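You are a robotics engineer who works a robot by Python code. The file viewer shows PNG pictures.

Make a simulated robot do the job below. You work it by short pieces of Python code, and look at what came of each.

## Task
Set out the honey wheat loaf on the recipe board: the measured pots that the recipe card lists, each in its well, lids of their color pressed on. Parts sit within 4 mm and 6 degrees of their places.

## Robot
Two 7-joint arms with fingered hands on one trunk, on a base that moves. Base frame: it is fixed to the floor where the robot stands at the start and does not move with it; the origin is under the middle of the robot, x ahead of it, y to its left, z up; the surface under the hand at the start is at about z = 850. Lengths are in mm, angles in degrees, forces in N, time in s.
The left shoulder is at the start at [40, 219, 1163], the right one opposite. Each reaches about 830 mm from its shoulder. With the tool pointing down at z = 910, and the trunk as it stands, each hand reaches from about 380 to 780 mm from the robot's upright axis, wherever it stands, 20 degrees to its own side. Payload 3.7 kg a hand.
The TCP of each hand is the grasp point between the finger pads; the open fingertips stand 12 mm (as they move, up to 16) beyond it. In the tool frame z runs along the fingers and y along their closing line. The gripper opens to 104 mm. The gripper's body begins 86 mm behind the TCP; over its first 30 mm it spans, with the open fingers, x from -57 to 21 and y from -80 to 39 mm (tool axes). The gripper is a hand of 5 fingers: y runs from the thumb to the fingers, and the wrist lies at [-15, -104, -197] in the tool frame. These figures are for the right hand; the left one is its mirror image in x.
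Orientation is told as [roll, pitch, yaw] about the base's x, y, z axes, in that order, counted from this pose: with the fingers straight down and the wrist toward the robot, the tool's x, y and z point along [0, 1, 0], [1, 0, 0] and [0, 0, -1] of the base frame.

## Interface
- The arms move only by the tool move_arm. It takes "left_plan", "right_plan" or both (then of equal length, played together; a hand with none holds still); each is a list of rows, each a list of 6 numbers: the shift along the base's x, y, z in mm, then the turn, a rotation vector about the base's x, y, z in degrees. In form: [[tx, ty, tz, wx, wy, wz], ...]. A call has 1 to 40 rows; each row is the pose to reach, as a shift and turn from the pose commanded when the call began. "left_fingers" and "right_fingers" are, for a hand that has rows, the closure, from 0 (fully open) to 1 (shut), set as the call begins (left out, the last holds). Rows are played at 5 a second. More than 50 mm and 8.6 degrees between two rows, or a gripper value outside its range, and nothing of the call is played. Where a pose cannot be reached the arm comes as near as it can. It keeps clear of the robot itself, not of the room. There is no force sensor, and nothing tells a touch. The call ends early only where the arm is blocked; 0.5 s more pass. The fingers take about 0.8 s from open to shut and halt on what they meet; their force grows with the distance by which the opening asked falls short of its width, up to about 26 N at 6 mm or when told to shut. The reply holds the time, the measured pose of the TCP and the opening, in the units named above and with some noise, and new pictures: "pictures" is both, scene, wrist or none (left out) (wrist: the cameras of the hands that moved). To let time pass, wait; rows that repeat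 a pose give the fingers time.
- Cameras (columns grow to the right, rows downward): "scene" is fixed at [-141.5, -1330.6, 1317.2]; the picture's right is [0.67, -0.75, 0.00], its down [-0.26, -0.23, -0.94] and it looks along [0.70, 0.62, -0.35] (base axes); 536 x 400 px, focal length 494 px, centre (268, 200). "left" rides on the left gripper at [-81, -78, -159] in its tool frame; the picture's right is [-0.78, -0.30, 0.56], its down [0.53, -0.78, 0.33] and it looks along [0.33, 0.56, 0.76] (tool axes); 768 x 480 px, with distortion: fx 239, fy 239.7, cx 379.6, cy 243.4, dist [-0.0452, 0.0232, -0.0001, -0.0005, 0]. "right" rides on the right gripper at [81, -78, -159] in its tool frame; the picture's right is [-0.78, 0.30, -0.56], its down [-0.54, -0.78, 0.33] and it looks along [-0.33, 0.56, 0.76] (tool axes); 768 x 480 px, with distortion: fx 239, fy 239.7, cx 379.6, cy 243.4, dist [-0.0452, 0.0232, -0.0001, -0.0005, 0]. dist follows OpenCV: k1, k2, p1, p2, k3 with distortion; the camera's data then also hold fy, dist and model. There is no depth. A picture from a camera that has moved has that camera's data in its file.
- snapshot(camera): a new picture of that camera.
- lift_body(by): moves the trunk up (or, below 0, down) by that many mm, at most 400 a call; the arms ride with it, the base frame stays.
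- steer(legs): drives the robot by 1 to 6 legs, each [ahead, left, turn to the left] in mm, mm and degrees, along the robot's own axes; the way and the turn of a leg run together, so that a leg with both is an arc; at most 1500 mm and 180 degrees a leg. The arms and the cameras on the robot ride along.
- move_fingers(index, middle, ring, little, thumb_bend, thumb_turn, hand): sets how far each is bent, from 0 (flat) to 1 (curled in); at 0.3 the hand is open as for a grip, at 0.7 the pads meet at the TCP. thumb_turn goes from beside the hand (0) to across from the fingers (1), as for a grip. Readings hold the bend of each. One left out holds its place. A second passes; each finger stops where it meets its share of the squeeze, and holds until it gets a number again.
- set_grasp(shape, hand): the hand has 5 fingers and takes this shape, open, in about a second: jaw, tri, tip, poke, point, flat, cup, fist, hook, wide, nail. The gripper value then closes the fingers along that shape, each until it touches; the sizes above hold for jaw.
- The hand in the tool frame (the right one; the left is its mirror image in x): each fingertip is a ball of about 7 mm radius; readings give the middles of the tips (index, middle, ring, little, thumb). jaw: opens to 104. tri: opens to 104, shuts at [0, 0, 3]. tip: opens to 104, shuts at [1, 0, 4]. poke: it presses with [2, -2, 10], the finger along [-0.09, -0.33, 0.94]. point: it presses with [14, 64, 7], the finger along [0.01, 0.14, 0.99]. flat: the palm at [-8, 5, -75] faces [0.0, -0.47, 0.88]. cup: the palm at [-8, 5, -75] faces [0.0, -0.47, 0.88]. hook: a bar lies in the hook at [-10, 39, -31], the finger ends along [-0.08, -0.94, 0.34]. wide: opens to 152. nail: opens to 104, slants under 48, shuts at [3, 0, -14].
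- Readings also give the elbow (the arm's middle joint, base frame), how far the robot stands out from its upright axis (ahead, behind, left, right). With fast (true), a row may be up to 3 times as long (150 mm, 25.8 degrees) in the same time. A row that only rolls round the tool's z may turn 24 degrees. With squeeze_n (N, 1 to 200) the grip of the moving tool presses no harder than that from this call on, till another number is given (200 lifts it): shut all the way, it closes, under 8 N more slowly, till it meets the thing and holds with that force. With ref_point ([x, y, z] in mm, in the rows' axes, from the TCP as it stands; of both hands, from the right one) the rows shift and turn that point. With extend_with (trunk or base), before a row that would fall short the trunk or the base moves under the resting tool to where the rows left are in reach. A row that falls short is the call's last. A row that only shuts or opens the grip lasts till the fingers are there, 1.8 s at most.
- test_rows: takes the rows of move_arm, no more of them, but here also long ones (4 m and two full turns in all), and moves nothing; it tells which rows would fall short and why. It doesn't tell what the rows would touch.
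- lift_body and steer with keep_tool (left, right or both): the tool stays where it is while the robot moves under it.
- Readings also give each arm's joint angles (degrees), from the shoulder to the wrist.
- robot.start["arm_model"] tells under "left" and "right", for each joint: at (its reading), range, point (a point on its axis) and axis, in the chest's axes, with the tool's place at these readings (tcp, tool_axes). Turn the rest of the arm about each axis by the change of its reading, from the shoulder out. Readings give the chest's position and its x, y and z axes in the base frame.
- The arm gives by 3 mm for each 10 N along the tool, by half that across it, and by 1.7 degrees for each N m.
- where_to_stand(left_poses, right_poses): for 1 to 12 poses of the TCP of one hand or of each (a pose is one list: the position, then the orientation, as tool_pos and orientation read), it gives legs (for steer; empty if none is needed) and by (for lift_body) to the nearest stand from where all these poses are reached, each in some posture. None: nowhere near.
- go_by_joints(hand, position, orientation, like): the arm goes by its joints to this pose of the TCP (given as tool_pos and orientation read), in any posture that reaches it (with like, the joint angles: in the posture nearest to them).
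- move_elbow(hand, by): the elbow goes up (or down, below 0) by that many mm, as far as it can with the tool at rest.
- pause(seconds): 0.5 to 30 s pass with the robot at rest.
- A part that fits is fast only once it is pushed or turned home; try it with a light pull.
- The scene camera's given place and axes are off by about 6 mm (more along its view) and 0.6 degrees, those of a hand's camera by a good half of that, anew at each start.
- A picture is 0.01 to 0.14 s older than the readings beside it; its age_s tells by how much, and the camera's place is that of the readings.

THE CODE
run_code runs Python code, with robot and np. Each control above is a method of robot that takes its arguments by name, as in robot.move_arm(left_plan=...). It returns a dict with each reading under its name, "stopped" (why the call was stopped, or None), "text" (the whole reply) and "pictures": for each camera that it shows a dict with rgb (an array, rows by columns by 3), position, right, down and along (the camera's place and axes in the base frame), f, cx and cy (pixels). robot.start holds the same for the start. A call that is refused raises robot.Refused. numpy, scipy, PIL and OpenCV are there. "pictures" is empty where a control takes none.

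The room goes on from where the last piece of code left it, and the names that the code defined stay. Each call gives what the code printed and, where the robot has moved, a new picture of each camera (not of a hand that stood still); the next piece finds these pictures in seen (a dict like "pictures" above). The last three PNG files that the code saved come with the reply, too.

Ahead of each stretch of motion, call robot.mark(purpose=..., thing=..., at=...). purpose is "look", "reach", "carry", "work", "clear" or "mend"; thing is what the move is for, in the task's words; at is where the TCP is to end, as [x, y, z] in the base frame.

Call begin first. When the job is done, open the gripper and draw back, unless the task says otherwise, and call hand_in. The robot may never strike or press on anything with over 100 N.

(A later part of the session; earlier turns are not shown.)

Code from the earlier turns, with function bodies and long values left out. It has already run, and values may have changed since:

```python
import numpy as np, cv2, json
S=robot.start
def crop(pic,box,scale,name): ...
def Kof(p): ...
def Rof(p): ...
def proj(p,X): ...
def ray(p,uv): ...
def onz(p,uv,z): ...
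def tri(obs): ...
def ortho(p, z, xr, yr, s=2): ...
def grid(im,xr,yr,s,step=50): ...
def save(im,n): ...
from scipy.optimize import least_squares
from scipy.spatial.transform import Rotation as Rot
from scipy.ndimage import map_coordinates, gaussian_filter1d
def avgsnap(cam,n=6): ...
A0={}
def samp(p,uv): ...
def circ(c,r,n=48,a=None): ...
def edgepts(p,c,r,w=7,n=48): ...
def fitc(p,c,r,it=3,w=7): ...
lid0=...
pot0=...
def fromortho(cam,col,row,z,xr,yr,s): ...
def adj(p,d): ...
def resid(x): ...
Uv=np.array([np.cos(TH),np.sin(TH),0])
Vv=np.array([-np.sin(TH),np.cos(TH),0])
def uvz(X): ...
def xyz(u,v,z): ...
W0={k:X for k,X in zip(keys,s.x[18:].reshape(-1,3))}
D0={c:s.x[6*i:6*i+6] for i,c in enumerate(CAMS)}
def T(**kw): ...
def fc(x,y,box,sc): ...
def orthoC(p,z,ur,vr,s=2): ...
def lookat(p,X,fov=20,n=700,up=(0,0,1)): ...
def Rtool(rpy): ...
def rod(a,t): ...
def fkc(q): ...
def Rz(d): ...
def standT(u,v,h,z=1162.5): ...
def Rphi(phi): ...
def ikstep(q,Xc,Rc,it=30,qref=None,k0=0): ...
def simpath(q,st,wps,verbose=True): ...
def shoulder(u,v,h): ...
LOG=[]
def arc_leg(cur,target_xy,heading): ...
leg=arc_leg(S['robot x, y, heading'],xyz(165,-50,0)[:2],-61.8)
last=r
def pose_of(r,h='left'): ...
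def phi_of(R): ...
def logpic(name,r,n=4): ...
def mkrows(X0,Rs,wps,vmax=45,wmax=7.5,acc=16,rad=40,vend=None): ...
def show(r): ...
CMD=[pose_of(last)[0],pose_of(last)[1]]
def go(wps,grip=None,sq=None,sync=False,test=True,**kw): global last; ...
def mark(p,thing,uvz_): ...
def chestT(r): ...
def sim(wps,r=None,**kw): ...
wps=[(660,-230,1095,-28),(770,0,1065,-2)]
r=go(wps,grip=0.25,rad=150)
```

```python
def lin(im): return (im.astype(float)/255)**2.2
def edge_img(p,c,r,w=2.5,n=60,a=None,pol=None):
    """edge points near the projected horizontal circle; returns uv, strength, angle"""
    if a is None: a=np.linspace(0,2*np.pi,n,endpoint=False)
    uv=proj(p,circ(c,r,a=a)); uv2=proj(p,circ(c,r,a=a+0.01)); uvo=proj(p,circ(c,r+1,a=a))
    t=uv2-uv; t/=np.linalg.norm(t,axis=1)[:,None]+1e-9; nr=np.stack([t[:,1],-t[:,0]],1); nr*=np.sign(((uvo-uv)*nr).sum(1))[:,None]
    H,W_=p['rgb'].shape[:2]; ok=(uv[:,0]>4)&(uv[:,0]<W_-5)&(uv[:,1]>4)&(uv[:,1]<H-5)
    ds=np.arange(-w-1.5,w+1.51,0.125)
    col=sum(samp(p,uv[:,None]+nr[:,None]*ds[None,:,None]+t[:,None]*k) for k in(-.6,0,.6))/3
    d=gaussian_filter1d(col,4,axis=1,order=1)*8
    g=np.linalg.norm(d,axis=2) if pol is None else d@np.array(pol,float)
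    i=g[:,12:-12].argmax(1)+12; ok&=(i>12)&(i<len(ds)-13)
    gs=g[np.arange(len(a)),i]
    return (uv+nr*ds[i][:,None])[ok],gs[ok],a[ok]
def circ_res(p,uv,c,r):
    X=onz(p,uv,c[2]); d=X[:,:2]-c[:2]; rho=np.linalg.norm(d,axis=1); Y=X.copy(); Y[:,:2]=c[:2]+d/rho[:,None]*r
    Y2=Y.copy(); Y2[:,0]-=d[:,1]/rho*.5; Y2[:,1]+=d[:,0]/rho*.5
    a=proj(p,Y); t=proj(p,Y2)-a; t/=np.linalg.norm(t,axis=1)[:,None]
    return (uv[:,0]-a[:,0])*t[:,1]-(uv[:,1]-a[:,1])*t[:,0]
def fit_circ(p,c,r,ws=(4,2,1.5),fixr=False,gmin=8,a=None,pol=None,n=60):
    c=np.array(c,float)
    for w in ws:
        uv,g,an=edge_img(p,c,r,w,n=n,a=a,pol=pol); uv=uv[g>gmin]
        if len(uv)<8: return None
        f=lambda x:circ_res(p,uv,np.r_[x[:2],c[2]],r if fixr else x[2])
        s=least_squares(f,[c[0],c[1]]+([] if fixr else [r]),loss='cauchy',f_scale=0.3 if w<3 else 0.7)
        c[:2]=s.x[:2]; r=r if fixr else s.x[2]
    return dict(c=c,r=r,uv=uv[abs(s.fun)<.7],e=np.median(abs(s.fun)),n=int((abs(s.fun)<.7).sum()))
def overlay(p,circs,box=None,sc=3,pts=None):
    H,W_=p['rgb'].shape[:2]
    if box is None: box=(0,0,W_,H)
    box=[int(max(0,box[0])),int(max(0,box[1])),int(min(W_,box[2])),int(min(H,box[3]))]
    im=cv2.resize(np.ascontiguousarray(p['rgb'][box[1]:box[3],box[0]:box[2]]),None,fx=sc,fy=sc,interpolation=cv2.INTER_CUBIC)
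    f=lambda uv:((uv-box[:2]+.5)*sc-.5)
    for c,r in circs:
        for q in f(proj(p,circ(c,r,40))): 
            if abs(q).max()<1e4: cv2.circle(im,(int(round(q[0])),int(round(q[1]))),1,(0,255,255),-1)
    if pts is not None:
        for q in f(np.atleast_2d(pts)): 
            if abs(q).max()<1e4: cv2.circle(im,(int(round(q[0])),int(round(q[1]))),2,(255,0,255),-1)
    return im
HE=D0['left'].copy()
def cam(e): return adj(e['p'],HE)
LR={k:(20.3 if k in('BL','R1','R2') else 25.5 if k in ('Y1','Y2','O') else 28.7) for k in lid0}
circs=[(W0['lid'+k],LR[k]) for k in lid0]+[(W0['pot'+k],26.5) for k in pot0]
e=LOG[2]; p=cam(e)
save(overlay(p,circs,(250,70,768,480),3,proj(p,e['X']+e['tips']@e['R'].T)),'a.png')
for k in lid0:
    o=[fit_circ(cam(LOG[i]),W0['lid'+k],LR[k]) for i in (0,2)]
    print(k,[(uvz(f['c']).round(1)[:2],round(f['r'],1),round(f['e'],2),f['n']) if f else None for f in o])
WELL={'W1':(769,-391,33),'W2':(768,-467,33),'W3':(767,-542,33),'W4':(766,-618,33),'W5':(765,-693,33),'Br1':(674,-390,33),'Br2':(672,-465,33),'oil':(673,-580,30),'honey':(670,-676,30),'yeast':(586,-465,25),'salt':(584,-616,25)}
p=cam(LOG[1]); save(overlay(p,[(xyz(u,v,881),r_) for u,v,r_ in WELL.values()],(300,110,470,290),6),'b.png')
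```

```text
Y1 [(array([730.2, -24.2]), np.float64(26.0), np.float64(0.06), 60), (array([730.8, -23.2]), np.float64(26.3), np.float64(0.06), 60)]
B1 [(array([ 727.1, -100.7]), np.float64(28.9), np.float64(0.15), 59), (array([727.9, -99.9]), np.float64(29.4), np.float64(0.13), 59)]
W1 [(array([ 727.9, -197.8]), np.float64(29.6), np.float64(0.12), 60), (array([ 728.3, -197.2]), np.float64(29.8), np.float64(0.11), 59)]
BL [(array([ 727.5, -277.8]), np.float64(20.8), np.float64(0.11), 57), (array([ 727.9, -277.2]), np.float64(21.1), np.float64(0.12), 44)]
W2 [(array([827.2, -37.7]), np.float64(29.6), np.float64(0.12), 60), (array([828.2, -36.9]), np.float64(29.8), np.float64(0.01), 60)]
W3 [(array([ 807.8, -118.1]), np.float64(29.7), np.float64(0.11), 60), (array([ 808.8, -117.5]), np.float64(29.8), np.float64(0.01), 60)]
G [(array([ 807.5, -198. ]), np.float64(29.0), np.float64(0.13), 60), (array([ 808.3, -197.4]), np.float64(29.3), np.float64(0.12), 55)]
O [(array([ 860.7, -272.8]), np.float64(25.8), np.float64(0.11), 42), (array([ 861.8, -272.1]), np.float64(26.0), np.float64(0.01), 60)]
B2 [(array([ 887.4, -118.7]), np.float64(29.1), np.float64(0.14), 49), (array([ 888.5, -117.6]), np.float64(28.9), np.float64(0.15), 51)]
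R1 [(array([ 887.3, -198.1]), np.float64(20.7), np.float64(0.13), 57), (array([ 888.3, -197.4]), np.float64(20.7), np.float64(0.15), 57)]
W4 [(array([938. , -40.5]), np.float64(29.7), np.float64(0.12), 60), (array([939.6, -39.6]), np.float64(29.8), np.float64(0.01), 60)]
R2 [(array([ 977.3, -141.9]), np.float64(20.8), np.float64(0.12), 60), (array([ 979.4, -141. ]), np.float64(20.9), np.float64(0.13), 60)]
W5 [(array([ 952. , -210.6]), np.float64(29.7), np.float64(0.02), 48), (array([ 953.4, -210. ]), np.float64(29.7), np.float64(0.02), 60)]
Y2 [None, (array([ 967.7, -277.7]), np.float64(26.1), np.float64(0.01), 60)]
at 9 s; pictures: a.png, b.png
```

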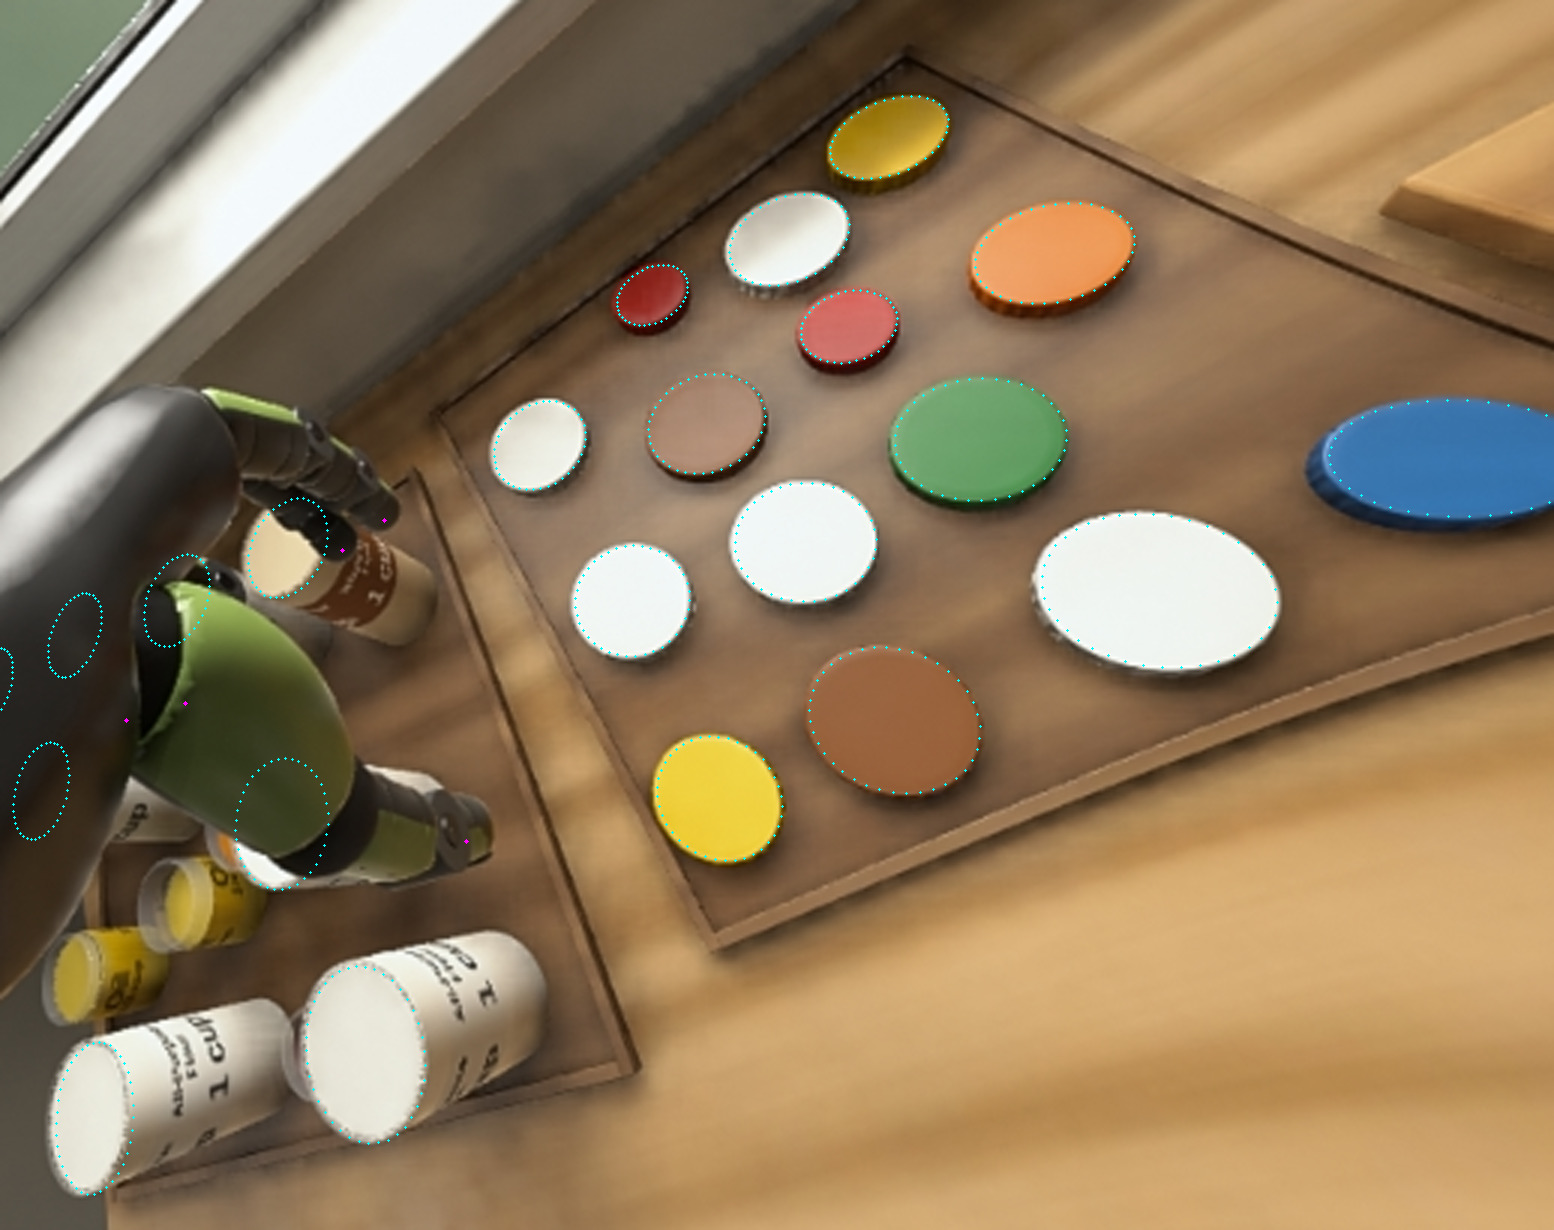

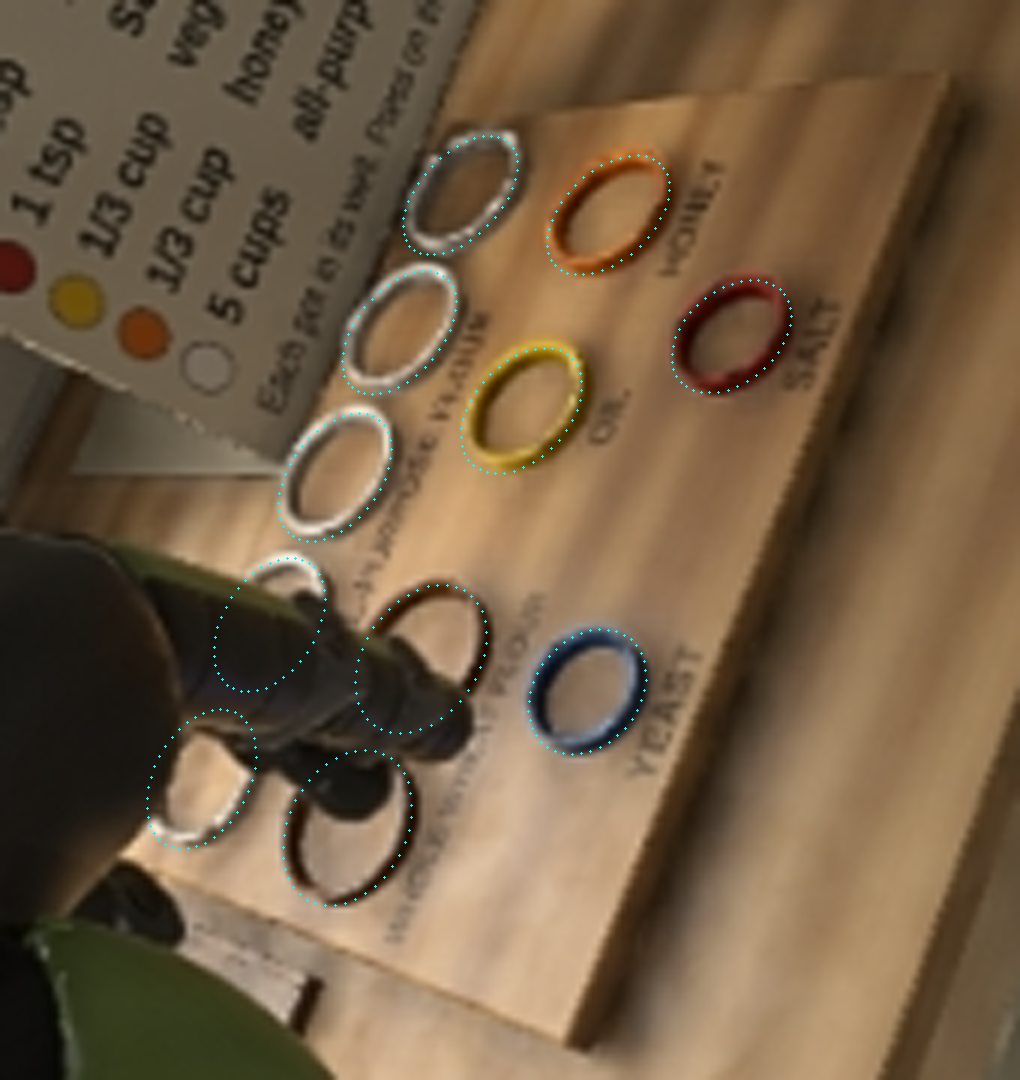

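```python
wps=[(874.5,292.5,1050,15),(874.5,292.5,1005,15)]
sim(wps,rad=40)
r=go(wps,rad=40); e=logpic('hovD',r); p=cam(e)
circs=[(W0['pot'+k],26.5) for k in pot0]
save(overlay(p,circs,(200,100,600,480),3,proj(p,e['X']+e['tips']@e['R'].T)),'a.png')
```

```text
rows 10 q [111. 108. -95.  87.  61. -74.  37.] min [111.  87. -95.  87.  61. -94.  35.] max [113. 108. -89. 118.  65. -74.  68.] err 0.0 elbow [ 498.  365. 1131.] zmin 1131.0
t 11.8 stop None uvz [ 876.3  293.9 1005.5] phi 15.0 rp [-0.1, 0.0] w 77.0 q [108.3, 107.1, -93.0, 85.7, 62.1, -73.6, 36.0] elbow [ 497.  361. 1136.] chest z 1158.5
at 12 s; pictures: scene, left, a.png
```

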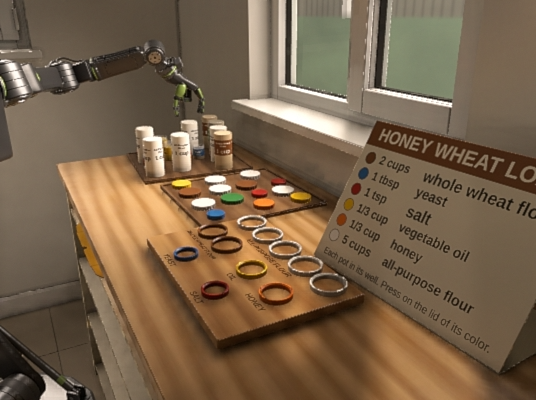

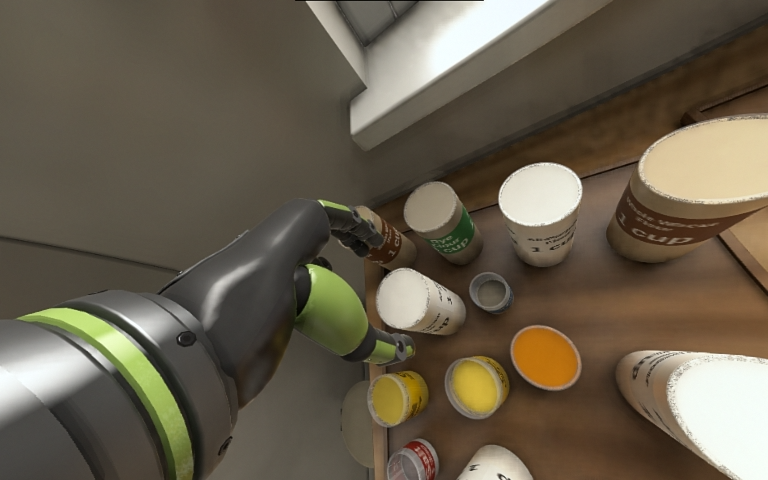

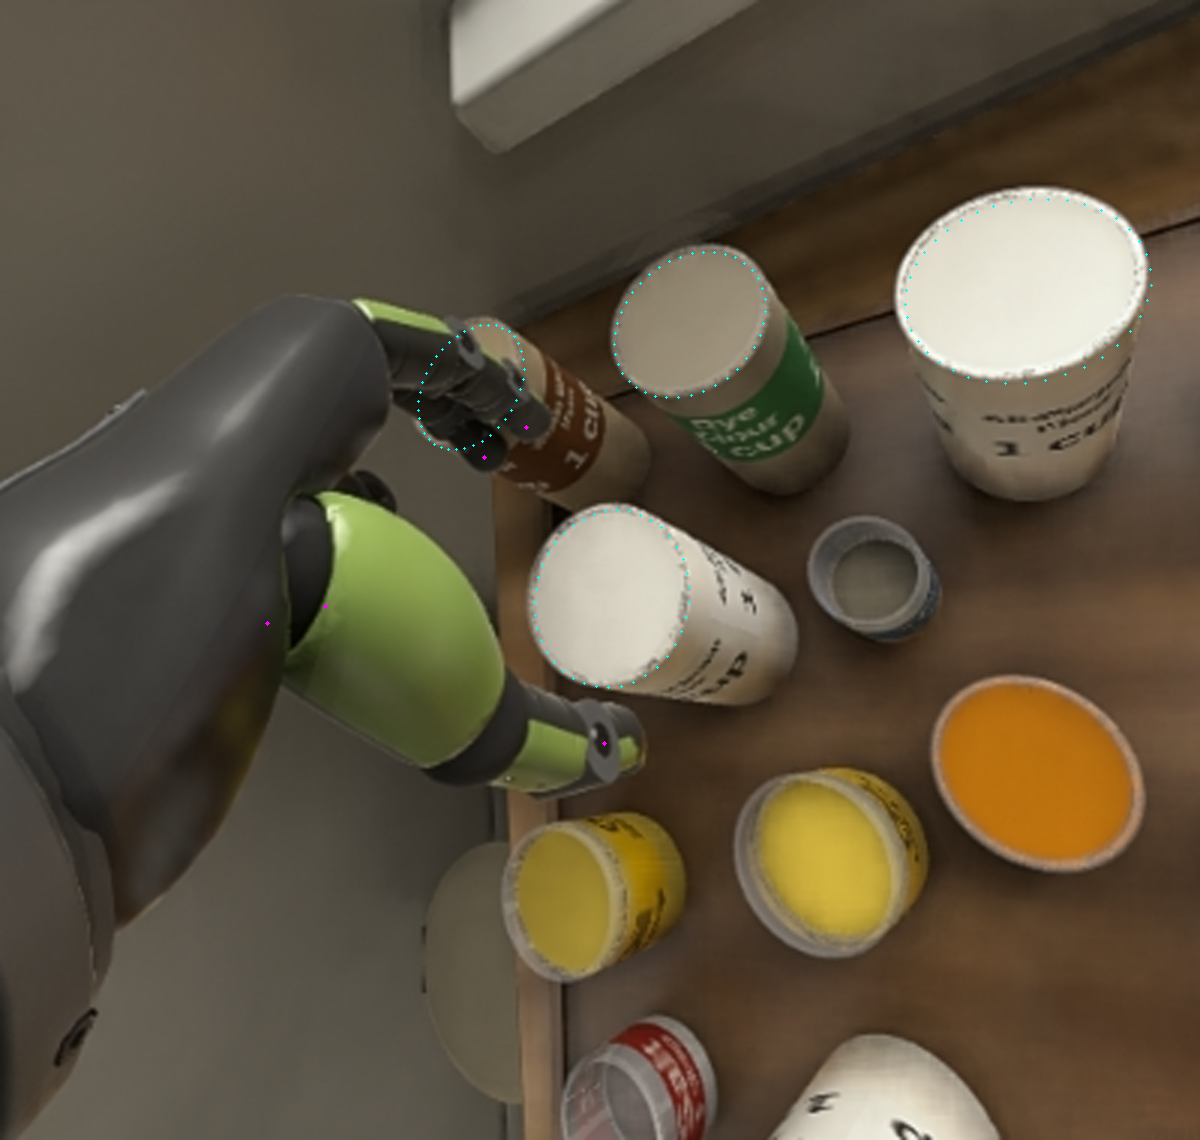

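```python
def edges_at(p,uv,nr,w):
    t=np.stack([-nr[:,1],nr[:,0]],1); H,W_=p['rgb'].shape[:2]
    ok=(uv[:,0]>4)&(uv[:,0]<W_-5)&(uv[:,1]>4)&(uv[:,1]<H-5)
    ds=np.arange(-w-1.5,w+1.51,0.125)
    col=sum(samp(p,uv[:,None]+nr[:,None]*ds[None,:,None]+t[:,None]*k) for k in(-.6,0,.6))/3
    g=np.linalg.norm(gaussian_filter1d(col,4,axis=1,order=1)*8,axis=2)
    i=g[:,12:-12].argmax(1)+12; ok&=(i>12)&(i<len(ds)-13); k=np.arange(len(uv))
    a,b,c=g[k,i-1],g[k,i],g[k,i+1]; off=np.clip(.5*(a-c)/(a-2*b+c-1e-9),-1,1)*.125
    return uv+nr*(ds[i]+off)[:,None],b,ok
def cyl_samples(p,c,r,h,parts='tsb',n=48,ns=14):
    """c = top centre. returns angle, frac (0 top..1 bottom), normals in image"""
    d=p['position'][:2]-c[:2]; D=np.linalg.norm(d); a0=np.arctan2(d[1],d[0]); al=np.arccos(min(1,r/D))
    a=np.linspace(0,2*np.pi,n,endpoint=False); da=abs((a-a0+np.pi)%(2*np.pi)-np.pi); A=[];F=[];K=[]
    if 'T' in parts: A+=list(a); F+=[0]*n; K+=[0]*n
    if 't' in parts: m=da>al; A+=list(a[m]); F+=[0]*m.sum(); K+=[0]*m.sum()
    if 'b' in parts: m=da<al; A+=list(a[m]); F+=[1]*m.sum(); K+=[0]*m.sum()
    if 's' in parts and D>r*1.2:
        for sg in(-1,1): A+=[a0+sg*al]*ns; F+=list(np.linspace(.04,.96,ns)); K+=[1]*ns
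    A=np.array(A);F=np.array(F,float);K=np.array(K)
    P=lambda A,F,r:np.stack([c[0]+r*np.cos(A),c[1]+r*np.sin(A),c[2]-h*F],1)
    uv=proj(p,P(A,F,r)); t=proj(p,P(A+.01*(1-K),F+.01*K,r))-uv; t/=np.linalg.norm(t,axis=1)[:,None]+1e-12
    nr=np.stack([t[:,1],-t[:,0]],1); nr*=np.sign(((proj(p,P(A,F,r+1))-uv)*nr).sum(1))[:,None]
    return A,F,uv,nr
def cyl_pts(c,r,h,A,F): return np.stack([c[0]+r*np.cos(A),c[1]+r*np.sin(A),c[2]-h*F],1)
def cyl_meas(p,c,r,h,parts,w,gmin=6,mask=None,**kw):
    A,F,uv,nr=cyl_samples(p,np.array(c,float),r,h,parts,**kw); m,g,ok=edges_at(p,uv,nr,w); ok&=g>gmin
    if mask is not None: ok&=mask(A,F,uv)
    return A[ok],F[ok],m[ok],nr[ok]
def cyl_fit(p,c,r,h,parts='tsb',free='xy',ws=(4,2,1.2),**kw):
    x=dict(x=c[0],y=c[1],z=c[2],r=r,h=h)
    for w in ws:
        A,F,m,nr=cyl_meas(p,[x['x'],x['y'],x['z']],x['r'],x['h'],parts,w,**kw)
        if len(A)<8: return None
        def f(v):
            y=dict(x); y.update(zip(free,v)); return ((proj(p,cyl_pts([y['x'],y['y'],y['z']],y['r'],y['h'],A,F))-m)*nr).sum(1)
        s=least_squares(f,[x[k] for k in free],loss='cauchy',f_scale=.3 if w<3 else .8); x.update(zip(free,s.x))
    return dict(c=np.array([x['x'],x['y'],x['z']]),r=x['r'],h=x['h'],uv=m[abs(s.fun)<.6],n=int((abs(s.fun)<.6).sum()),N=len(A),e=np.median(abs(s.fun)))
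def pf(f,n=''): print(n,None if f is None else (uvz(f['c']).round(1),'r',round(f['r'],2),'h',round(f['h'],1),'n',f['n'],f['N'],'e',round(f['e'],2)))
pts=[]
for i,ks in [(0,'ABCF'),(2,'ABF'),(3,'DEGFC')]:
    for k in ks:
        f=cyl_fit(cam(LOG[i]),W0['pot'+k],27,116,'tsb','xyrh'); pf(f,f'{i}{k}')
        if i==3: pts+=list(f['uv'])
small={'honey':(809,195,921,23.5),'oil1':(795,262,921,23.5),'oil2':(808,350,921,23.5),'yeast':(880,227,902,18.5),'salt2':(725,343,902,18.5)}
p=cam(LOG[3])
for k,v in small.items():
    f=fit_circ(p,xyz(*v[:3]),v[3],ws=(7,3,1.5)); print(k,uvz(f['c']).round(1),round(f['r'],1),f['n']); pts+=list(f['uv'])
save(overlay(p,[],(340,100,768,480),3,pts),'a.png')
```

```text
0A (array([695.6, 115.6, 972.9]), 'r', np.float64(27.83), 'h', np.float64(110.2), 'n', 71, 71, 'e', np.float64(0.1))
0B (array([713.2, 268.1, 972.8]), 'r', np.float64(27.82), 'h', np.float64(109.4), 'n', 71, 75, 'e', np.float64(0.08))
0C (array([784.4, 127.7, 972.9]), 'r', np.float64(27.49), 'h', np.float64(102.6), 'n', 50, 54, 'e', np.float64(0.14))
0F (array([906.9,  83. , 972.7]), 'r', np.float64(27.6), 'h', np.float64(111.6), 'n', 62, 68, 'e', np.float64(0.21))
2A (array([696.8, 117.7, 972.9]), 'r', np.float64(27.82), 'h', np.float64(111.5), 'n', 60, 68, 'e', np.float64(0.15))
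2B (array([715.1, 270. , 972.8]), 'r', np.float64(27.68), 'h', np.float64(116.8), 'n', 53, 61, 'e', np.float64(0.17))
2F (array([909.7,  85. , 972.7]), 'r', np.float64(27.43), 'h', np.float64(113.4), 'n', 49, 56, 'e', np.float64(0.2))
3D (array([875.8, 292.6, 972.8]), 'r', np.float64(27.8), 'h', np.float64(112.6), 'n', 71, 72, 'e', np.float64(0.14))
3E (array([929.1, 163.1, 972.7]), 'r', np.float64(27.47), 'h', np.float64(116.4), 'n', 56, 66, 'e', np.float64(0.11))
3G (array([957.9, 249.6, 972.8]), 'r', np.float64(27.75), 'h', np.float64(115.1), 'n', 65, 68, 'e', np.float64(0.13))
3F (array([908.9,  81.7, 972.7]), 'r', np.float64(27.83), 'h', np.float64(113.4), 'n', 47, 52, 'e', np.float64(0.17))
3C (array([786.2, 129.2, 972.9]), 'r', np.float64(26.97), 'h', np.float64(100.4), 'n', 47, 48, 'e', np.float64(0.11))
honey [815.9 199.  921. ] 23.5 60
oil1 [797.  261.9 921. ] 23.7 51
oil2 [801.2 350.6 921. ] 22.5 16
yeast [880.  227.4 902. ] 19.9 50
salt2 [718.5 345.4 902. ] 25.7 20
at 12 s; pictures: a.png
```

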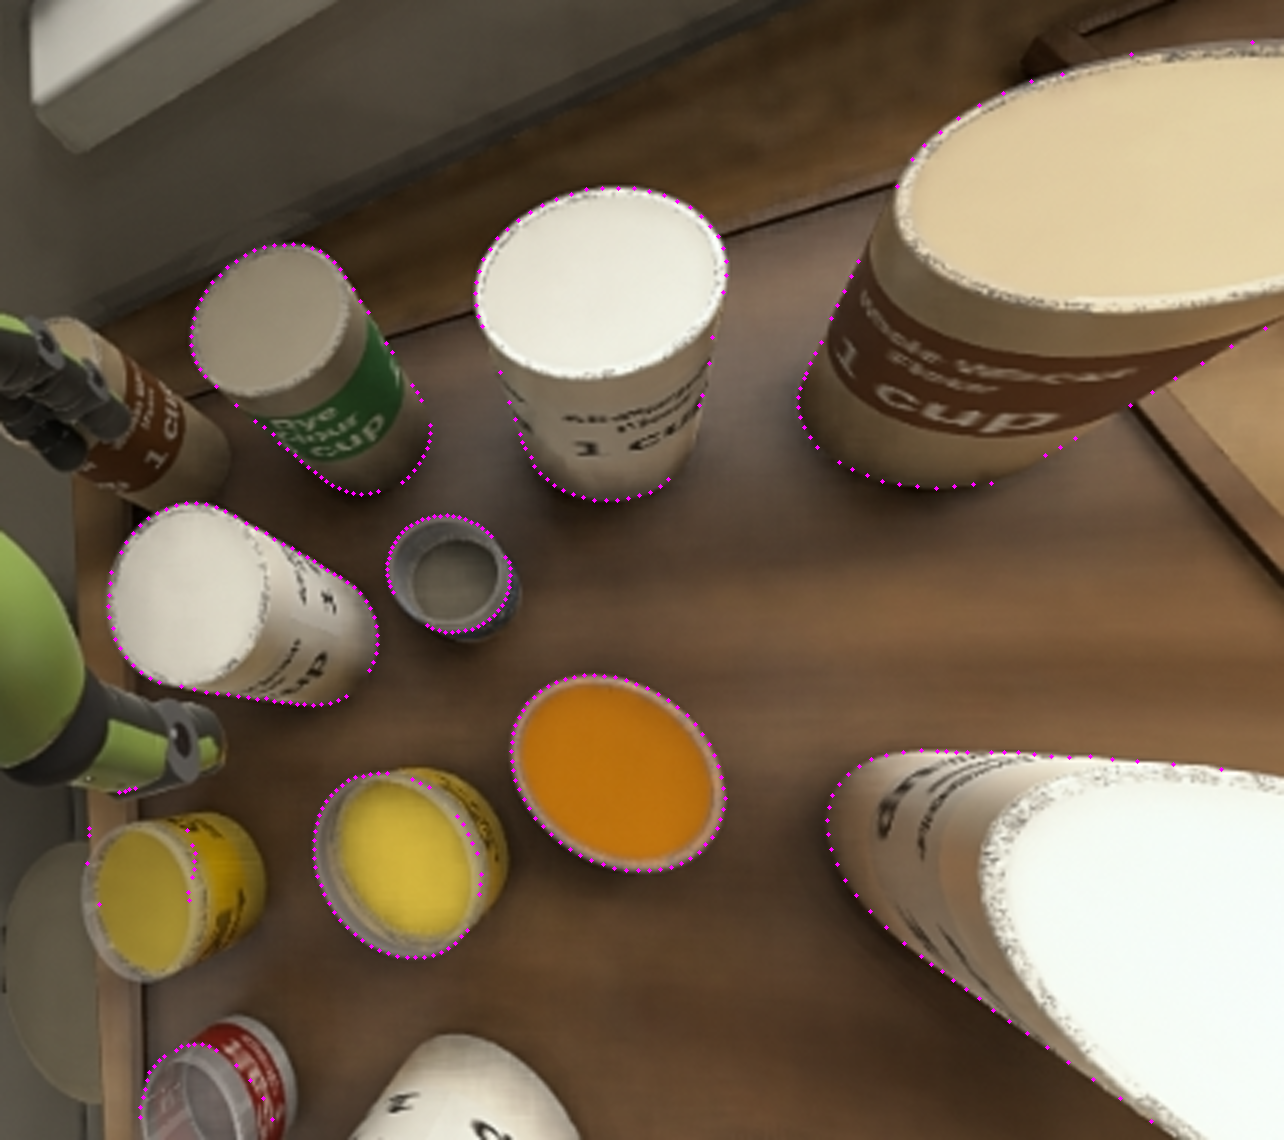

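```python
# objects: name -> dict(c, cls); classes: z, r, h
CLS={'lidL':dict(z=871,r=29.4,h=0),'lidM':dict(z=871,r=26.0,h=0),'lidS':dict(z=871,r=20.8,h=0),'potL':dict(z=972.8,r=27.6,h=115)}
OBJ={}
for k in lid0: OBJ['lid'+k]=dict(xy=W0['lid'+k][:2].copy(),cls='lidS' if k in('BL','R1','R2') else 'lidM' if k in('Y1','Y2','O') else 'lidL')
for k in pot0: OBJ['pot'+k]=dict(xy=W0['pot'+k][:2].copy(),cls='potL')
def oc(k): o=OBJ[k]; c=CLS[o['cls']]; return np.r_[o['xy'],c['z']],c['r'],c['h']
VIS={0:['lid'+k for k in lid0 if k!='Y2']+['potA','potB','potF','potH','potG'],1:['lidY1','lidB1'],2:['lid'+k for k in lid0]+['potA','potB','potF'],3:['potD','potE','potG','potF']}
DP={}
def camn(i): return adj(adj(LOG[i]['p'],HE),DP.get(i,np.zeros(6)))
MEAS={}
def measure(i,k):
    p=camn(i); c,r_,h=oc(k); parts='T' if k.startswith('lid') else 'tsb'
    f=cyl_fit(p,c,r_,h,parts,'xy',ws=(3,1.5))
    if f is None: return
    MEAS[(i,k)]=cyl_meas(p,f['c'],r_,h,parts,1.2)
def BA(verbose=True):
    global HE
    ims=sorted({i for i,k in MEAS}); obs=sorted({k for i,k in MEAS}); cl=sorted({OBJ[k]['cls'] for k in obs})
    x0=np.r_[HE,np.concatenate([DP.get(i,np.zeros(6)) for i in ims]),np.concatenate([OBJ[k]['xy'] for k in obs]),np.concatenate([[CLS[c][a] for a in 'zrh'] for c in cl])]
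    n1=6+6*len(ims); n2=n1+2*len(obs)
    def f(x):
        cams={i:adj(adj(LOG[i]['p'],x[:6]),x[6+6*j:12+6*j]) for j,i in enumerate(ims)}; out=[]
        for (i,k),(A,F,m,nr) in MEAS.items():
            j=obs.index(k); z,r_,h=x[n2+3*cl.index(OBJ[k]['cls']):][:3]
            e=((proj(cams[i],cyl_pts([*x[n1+2*j:n1+2*j+2],z],r_,h,A,F))-m)*nr).sum(1)
            out.append(np.sign(e)*np.sqrt(np.log1p((e/.4)**2))*.6)
        out.append(x[:6]/[3.5,3.5,5,.35,.35,.35])
        out.append((x[6:n1].reshape(-1,6)/[.4,.4,.4,.07,.07,.07]).ravel())
        out.append((x[n2:]-x0[n2:])/10)
        for fn in EXTRA: out.append(fn(x[:6]))
        return np.concatenate(out)
    s=least_squares(f,x0,x_scale='jac',max_nfev=15); x=s.x; HE=x[:6].copy()
    for j,i in enumerate(ims): DP[i]=x[6+6*j:12+6*j].copy()
    for j,k in enumerate(obs): OBJ[k]['xy']=x[n1+2*j:n1+2*j+2].copy()
    for j,c in enumerate(cl): CLS[c]=dict(zip('zrh',x[n2+3*j:n2+3*j+3]))
    sd=np.sqrt(np.diag(np.linalg.inv(s.jac.T@s.jac)))
    if verbose:
        print('HE',HE.round(2),'sd',sd[:6].round(2)); 
        for i in ims: print(i,LOG[i]['name'],DP[i].round(2))
        for c in cl: print(c,{a:round(float(b),2) for a,b in CLS[c].items()})
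EXTRA=[]
for it in range(2):
    for i,ks in VIS.items():
        for k in ks: measure(i,k)
    BA()
for k in OBJ: print(k,uvz(oc(k)[0]).round(1))
e=LOG[3]; p=camn(3); tips=e['X']+e['tips']@e['R'].T
ims=[]
for j in (0,4):
    q=lookat(p,tips[j],16,600,up=-e['R'][:,2]); d=np.linalg.norm(tips[j]-p['position']); im=q['rgb'].copy(); cv2.circle(im,(300,300),int(7/d*q['f']),(0,255,255),1); ims.append(im)
    if j==0:
        c=proj(q,tips[1])[0]; cv2.circle(im,(int(c[0]),int(c[1])),int(7/np.linalg.norm(tips[1]-p['position'])*q['f']),(0,255,255),1)
save(np.hstack(ims),'a.png')
save(np.hstack([lookat(p,xyz(722,345,880),16,600)['rgb'],lookat(p,xyz(808,350,890),18,600)['rgb']]),'b.png')
```

```text
HE [ 2.12 -0.41 -2.21  0.48  0.02 -0.1 ] sd [2.07 1.67 2.62 0.07 0.06 0.08]
0 start [ 0.03 -0.07  0.05  0.04  0.01 -0.01]
1 stand1 [-0.12  0.08 -0.05 -0.03 -0.03  0.01]
2 way1 [ 0.26 -0.22 -0.27  0.04  0.05 -0.01]
3 hovD [-0.14  0.21  0.24 -0.03 -0.03  0.  ]
lidL {'z': 871.28, 'r': 29.53, 'h': -0.0}
lidM {'z': 871.29, 'r': 26.04, 'h': -0.0}
lidS {'z': 871.09, 'r': 20.86, 'h': -0.0}
potL {'z': 973.0, 'r': 27.49, 'h': 112.15}
HE [ 1.97 -0.33 -2.32  0.49  0.01 -0.11] sd [2.07 1.67 2.62 0.07 0.06 0.08]
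0 start [ 0.04 -0.06  0.06  0.03  0.02 -0.  ]
1 stand1 [-0.11  0.08 -0.05 -0.03 -0.03  0.01]
2 way1 [ 0.22 -0.23 -0.26  0.04  0.05 -0.01]
3 hovD [-0.12  0.2   0.22 -0.02 -0.04 -0.  ]
lidL {'z': 871.32, 'r': 29.55, 'h': -0.0}
lidM {'z': 871.33, 'r': 26.05, 'h': 0.0}
lidS {'z': 871.15, 'r': 20.87, 'h': -0.0}
potL {'z': 973.02, 'r': 27.54, 'h': 111.43}
lidY1 [729.8 -25.9 871.3]
lidB1 [ 727.1 -102.3  871.3]
lidW1 [ 727.4 -199.2  871.3]
lidBL [ 727.3 -278.9  871.1]
lidW2 [827.  -39.5 871.3]
lidW3 [ 807.6 -119.7  871.3]
lidG [ 807.2 -199.6  871.3]
lidO [ 860.7 -274.1  871.3]
lidB2 [ 887.6 -120.3  871.3]
lidR1 [ 887.3 -199.6  871.1]
lidW4 [938.4 -42.1 871.3]
lidR2 [ 978.1 -143.3  871.1]
lidW5 [ 952.2 -212.1  871.3]
lidY2 [ 966.4 -279.6  871.3]
potA [695.9 114.  973. ]
potB [713.9 266.5 973. ]
potC [785.  128.3 973. ]
potD [874.7 290.3 973. ]
potE [927.2 162.  973. ]
potF [907.5  81.5 973. ]
potG [955.9 247.6 973. ]
potH [969.6 340.4 973. ]
at 12 s; pictures: a.png, b.png
```

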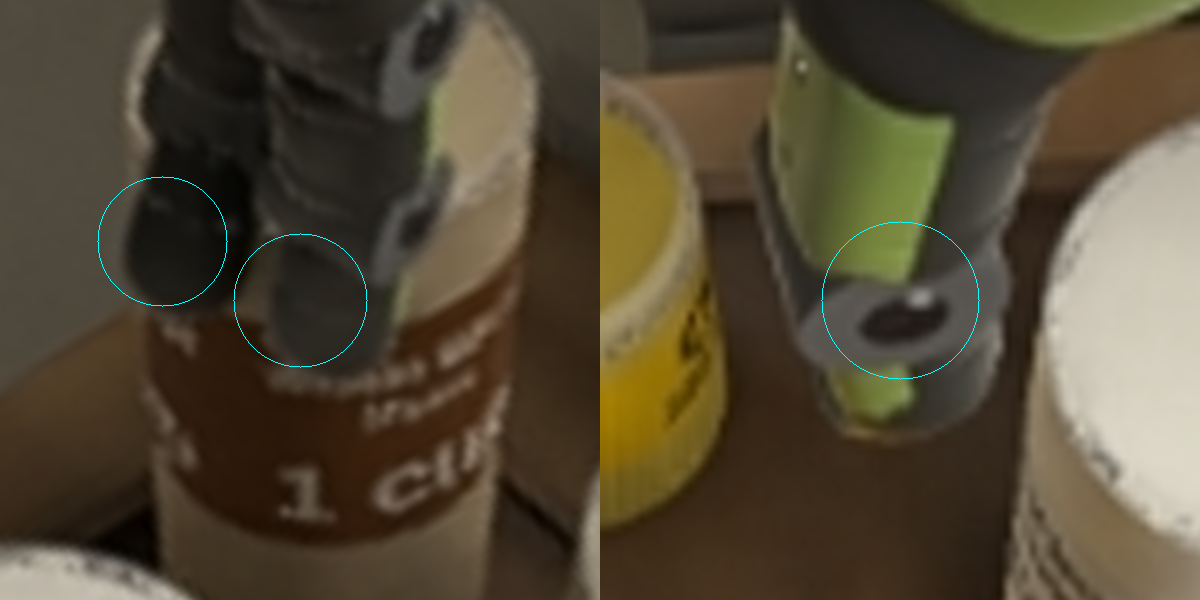

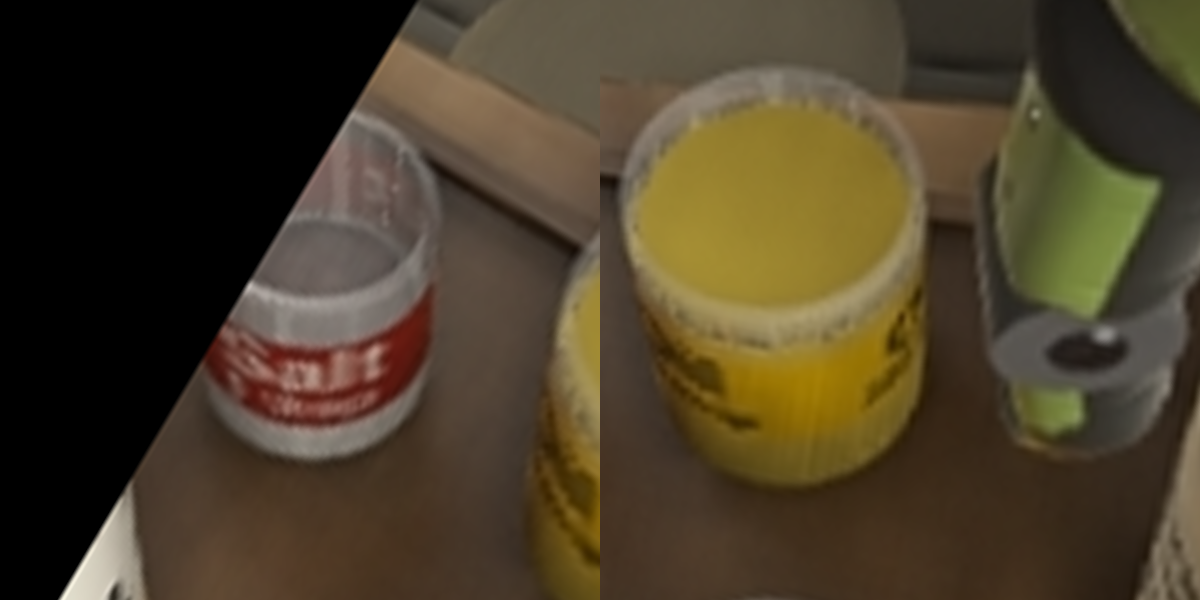

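```python
def hold(grip,sq=None,n=1):
    global last
    a=dict(left_plan=[[0,0,0,0,0,0]]*n,left_fingers=float(grip))
    if sq is not None: a['squeeze_n']=sq
    last=robot.move_arm(**a); show(last); print('tips',last['left_fingertips']); return last
r=go([(875,291,980,15),(875,291,955,15)],sync=True,acc=12,rad=10)
e=logpic('preD',r)
r=hold(1,10); e=logpic('gripD',r)
for i in (4,5):
    f=cyl_fit(camn(i),*oc('potD')[:3],'tsb','xy'); pf(f); print('in tool',((f['c']-LOG[i]['X'])@LOG[i]['R']).round(1))
save(overlay(camn(5),[oc('potD')[:2]],(280,170,560,420),4,f['uv']),'a.png')
```

```text
t 13.0 stop None uvz [874.5 290.  955.4] phi 15.0 rp [0.0, 0.0] w 77.0 q [105.3, 108.6, -100.2, 87.1, 61.7, -64.8, 40.9] elbow [ 488.  365. 1134.] chest z 1158.4
t 14.5 stop None uvz [874.4 289.8 955.9] phi 15.0 rp [-0.1, 0.0] w 48.1 q [105.3, 108.6, -100.1, 87.1, 61.7, -64.9, 40.8] elbow [ 491.  366. 1135.] chest z 1158.4
tips [[-8.3, 30.0, 4.4], [9.1, 32.3, 3.6], [25.0, -6.9, -56.7], [36.8, -8.5, -62.8], [-0.3, -32.6, 3.0]]
 (array([875.3, 290.5, 973. ]), 'r', np.float64(27.54), 'h', np.float64(111.4), 'n', 56, 58, 'e', np.float64(0.19))
in tool [  0.3   0.9 -17.6]
 (array([874.3, 290.7, 973. ]), 'r', np.float64(27.54), 'h', np.float64(111.4), 'n', 52, 57, 'e', np.float64(0.17))
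in tool [  0.8   0.1 -17.1]
at 14 s; pictures: scene, left, a.png
```

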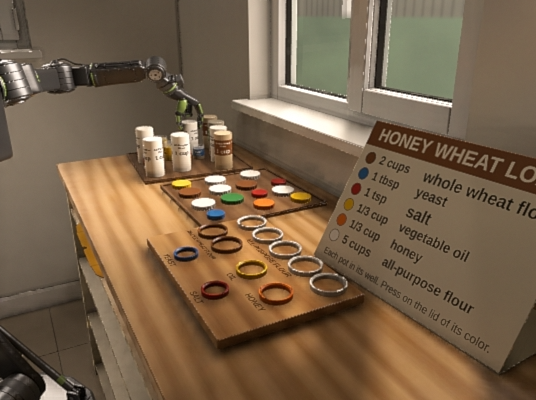

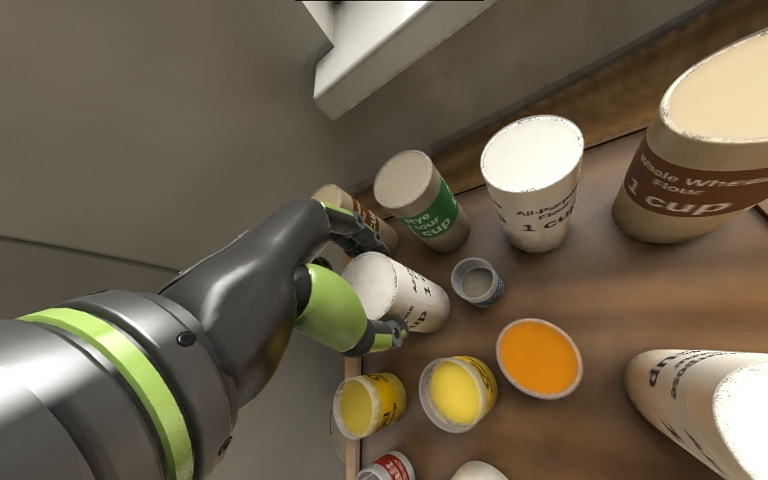

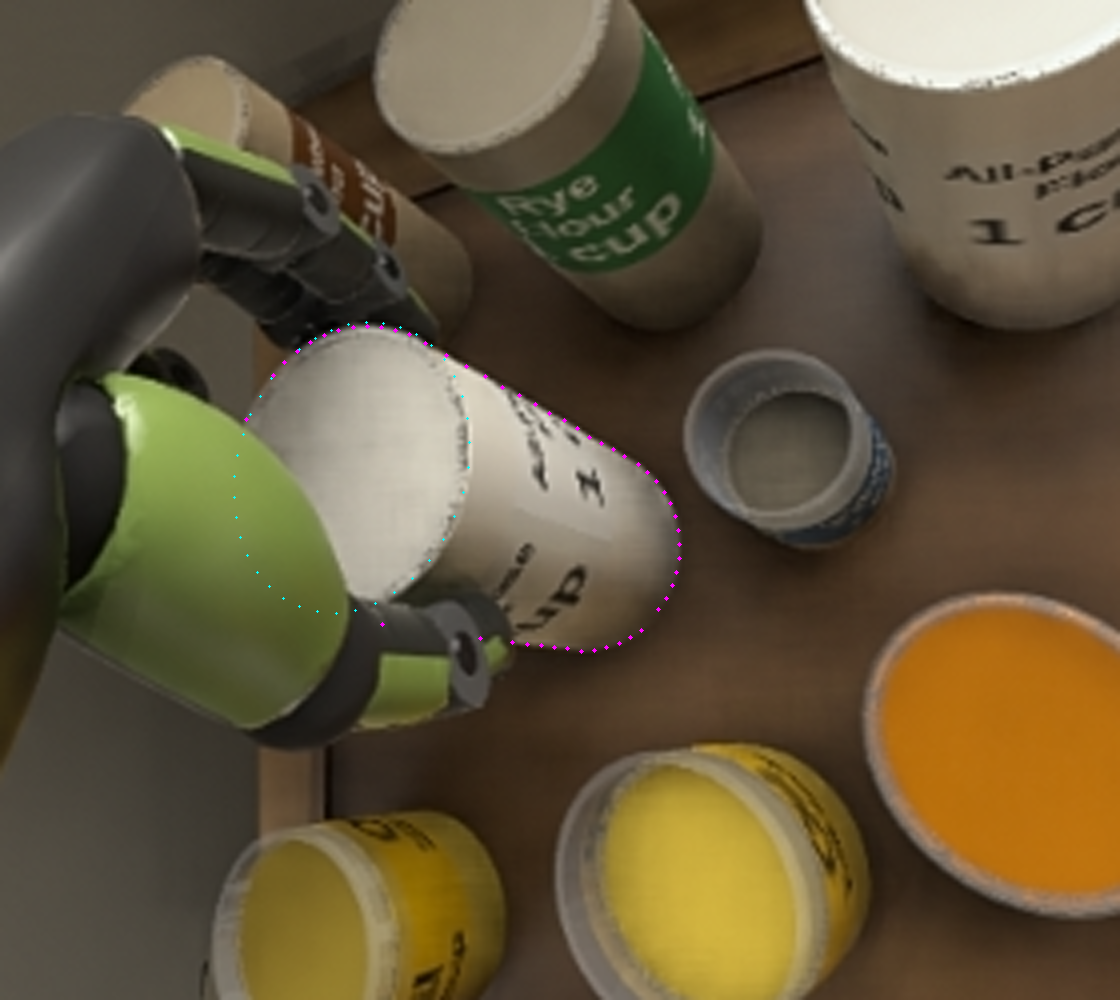

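```python
mark('carry','all-purpose flour pot',(769,-392,968))
wps=[(874.5,290.5,1120,15),(769,-392,1085,-35),(769,-392,992,-35)]
sim(wps,rad=[32,70])
r=go(wps,rad=[32,70]); e=logpic('hovW1',r); print(r['left_fingertips'])
i=len(LOG)-1; p=camn(i)
c=e['X']+e['R']@np.array([.8,.1,-17.1])
f=cyl_fit(p,c,27.54,111.4,'tsb','xy'); pf(f); print('in tool',((f['c']-e['X'])@e['R']).round(1))
save(overlay(p,[(xyz(u,v,881),r_) for u,v,r_ in WELL.values()],(300,120,720,440),3.5,f['uv']),'a.png')
```

```text
rows 24 q [ 92.  23. -87.  63.  62. -69.  51.] min [ 92.  23. -98.  61.  60. -94.  31.] max [111. 108. -76. 101.  67. -68.  58.] err 0.0 elbow [ 632.  -33. 1169.] zmin 1133.0
t 20.3 stop None uvz [ 767.3 -393.1  990.6] phi -34.8 rp [0.2, 0.3] w 46.9 q [92.5, 24.6, -87.8, 64.6, 62.4, -69.8, 52.2] elbow [ 635.  -30. 1171.] chest z 1157.3
[[-8.8, 29.1, 3.8], [9.3, 31.0, 4.7], [25.7, -4.9, -65.6], [36.6, -5.8, -70.5], [-0.3, -32.6, 3.0]]
 (array([ 769.7, -392.9, 1007.7]), 'r', 27.54, 'h', 111.4, 'n', 34, 43, 'e', np.float64(0.27))
in tool [  1.6   1.7 -17.1]
at 20 s; pictures: scene, left, a.png
```

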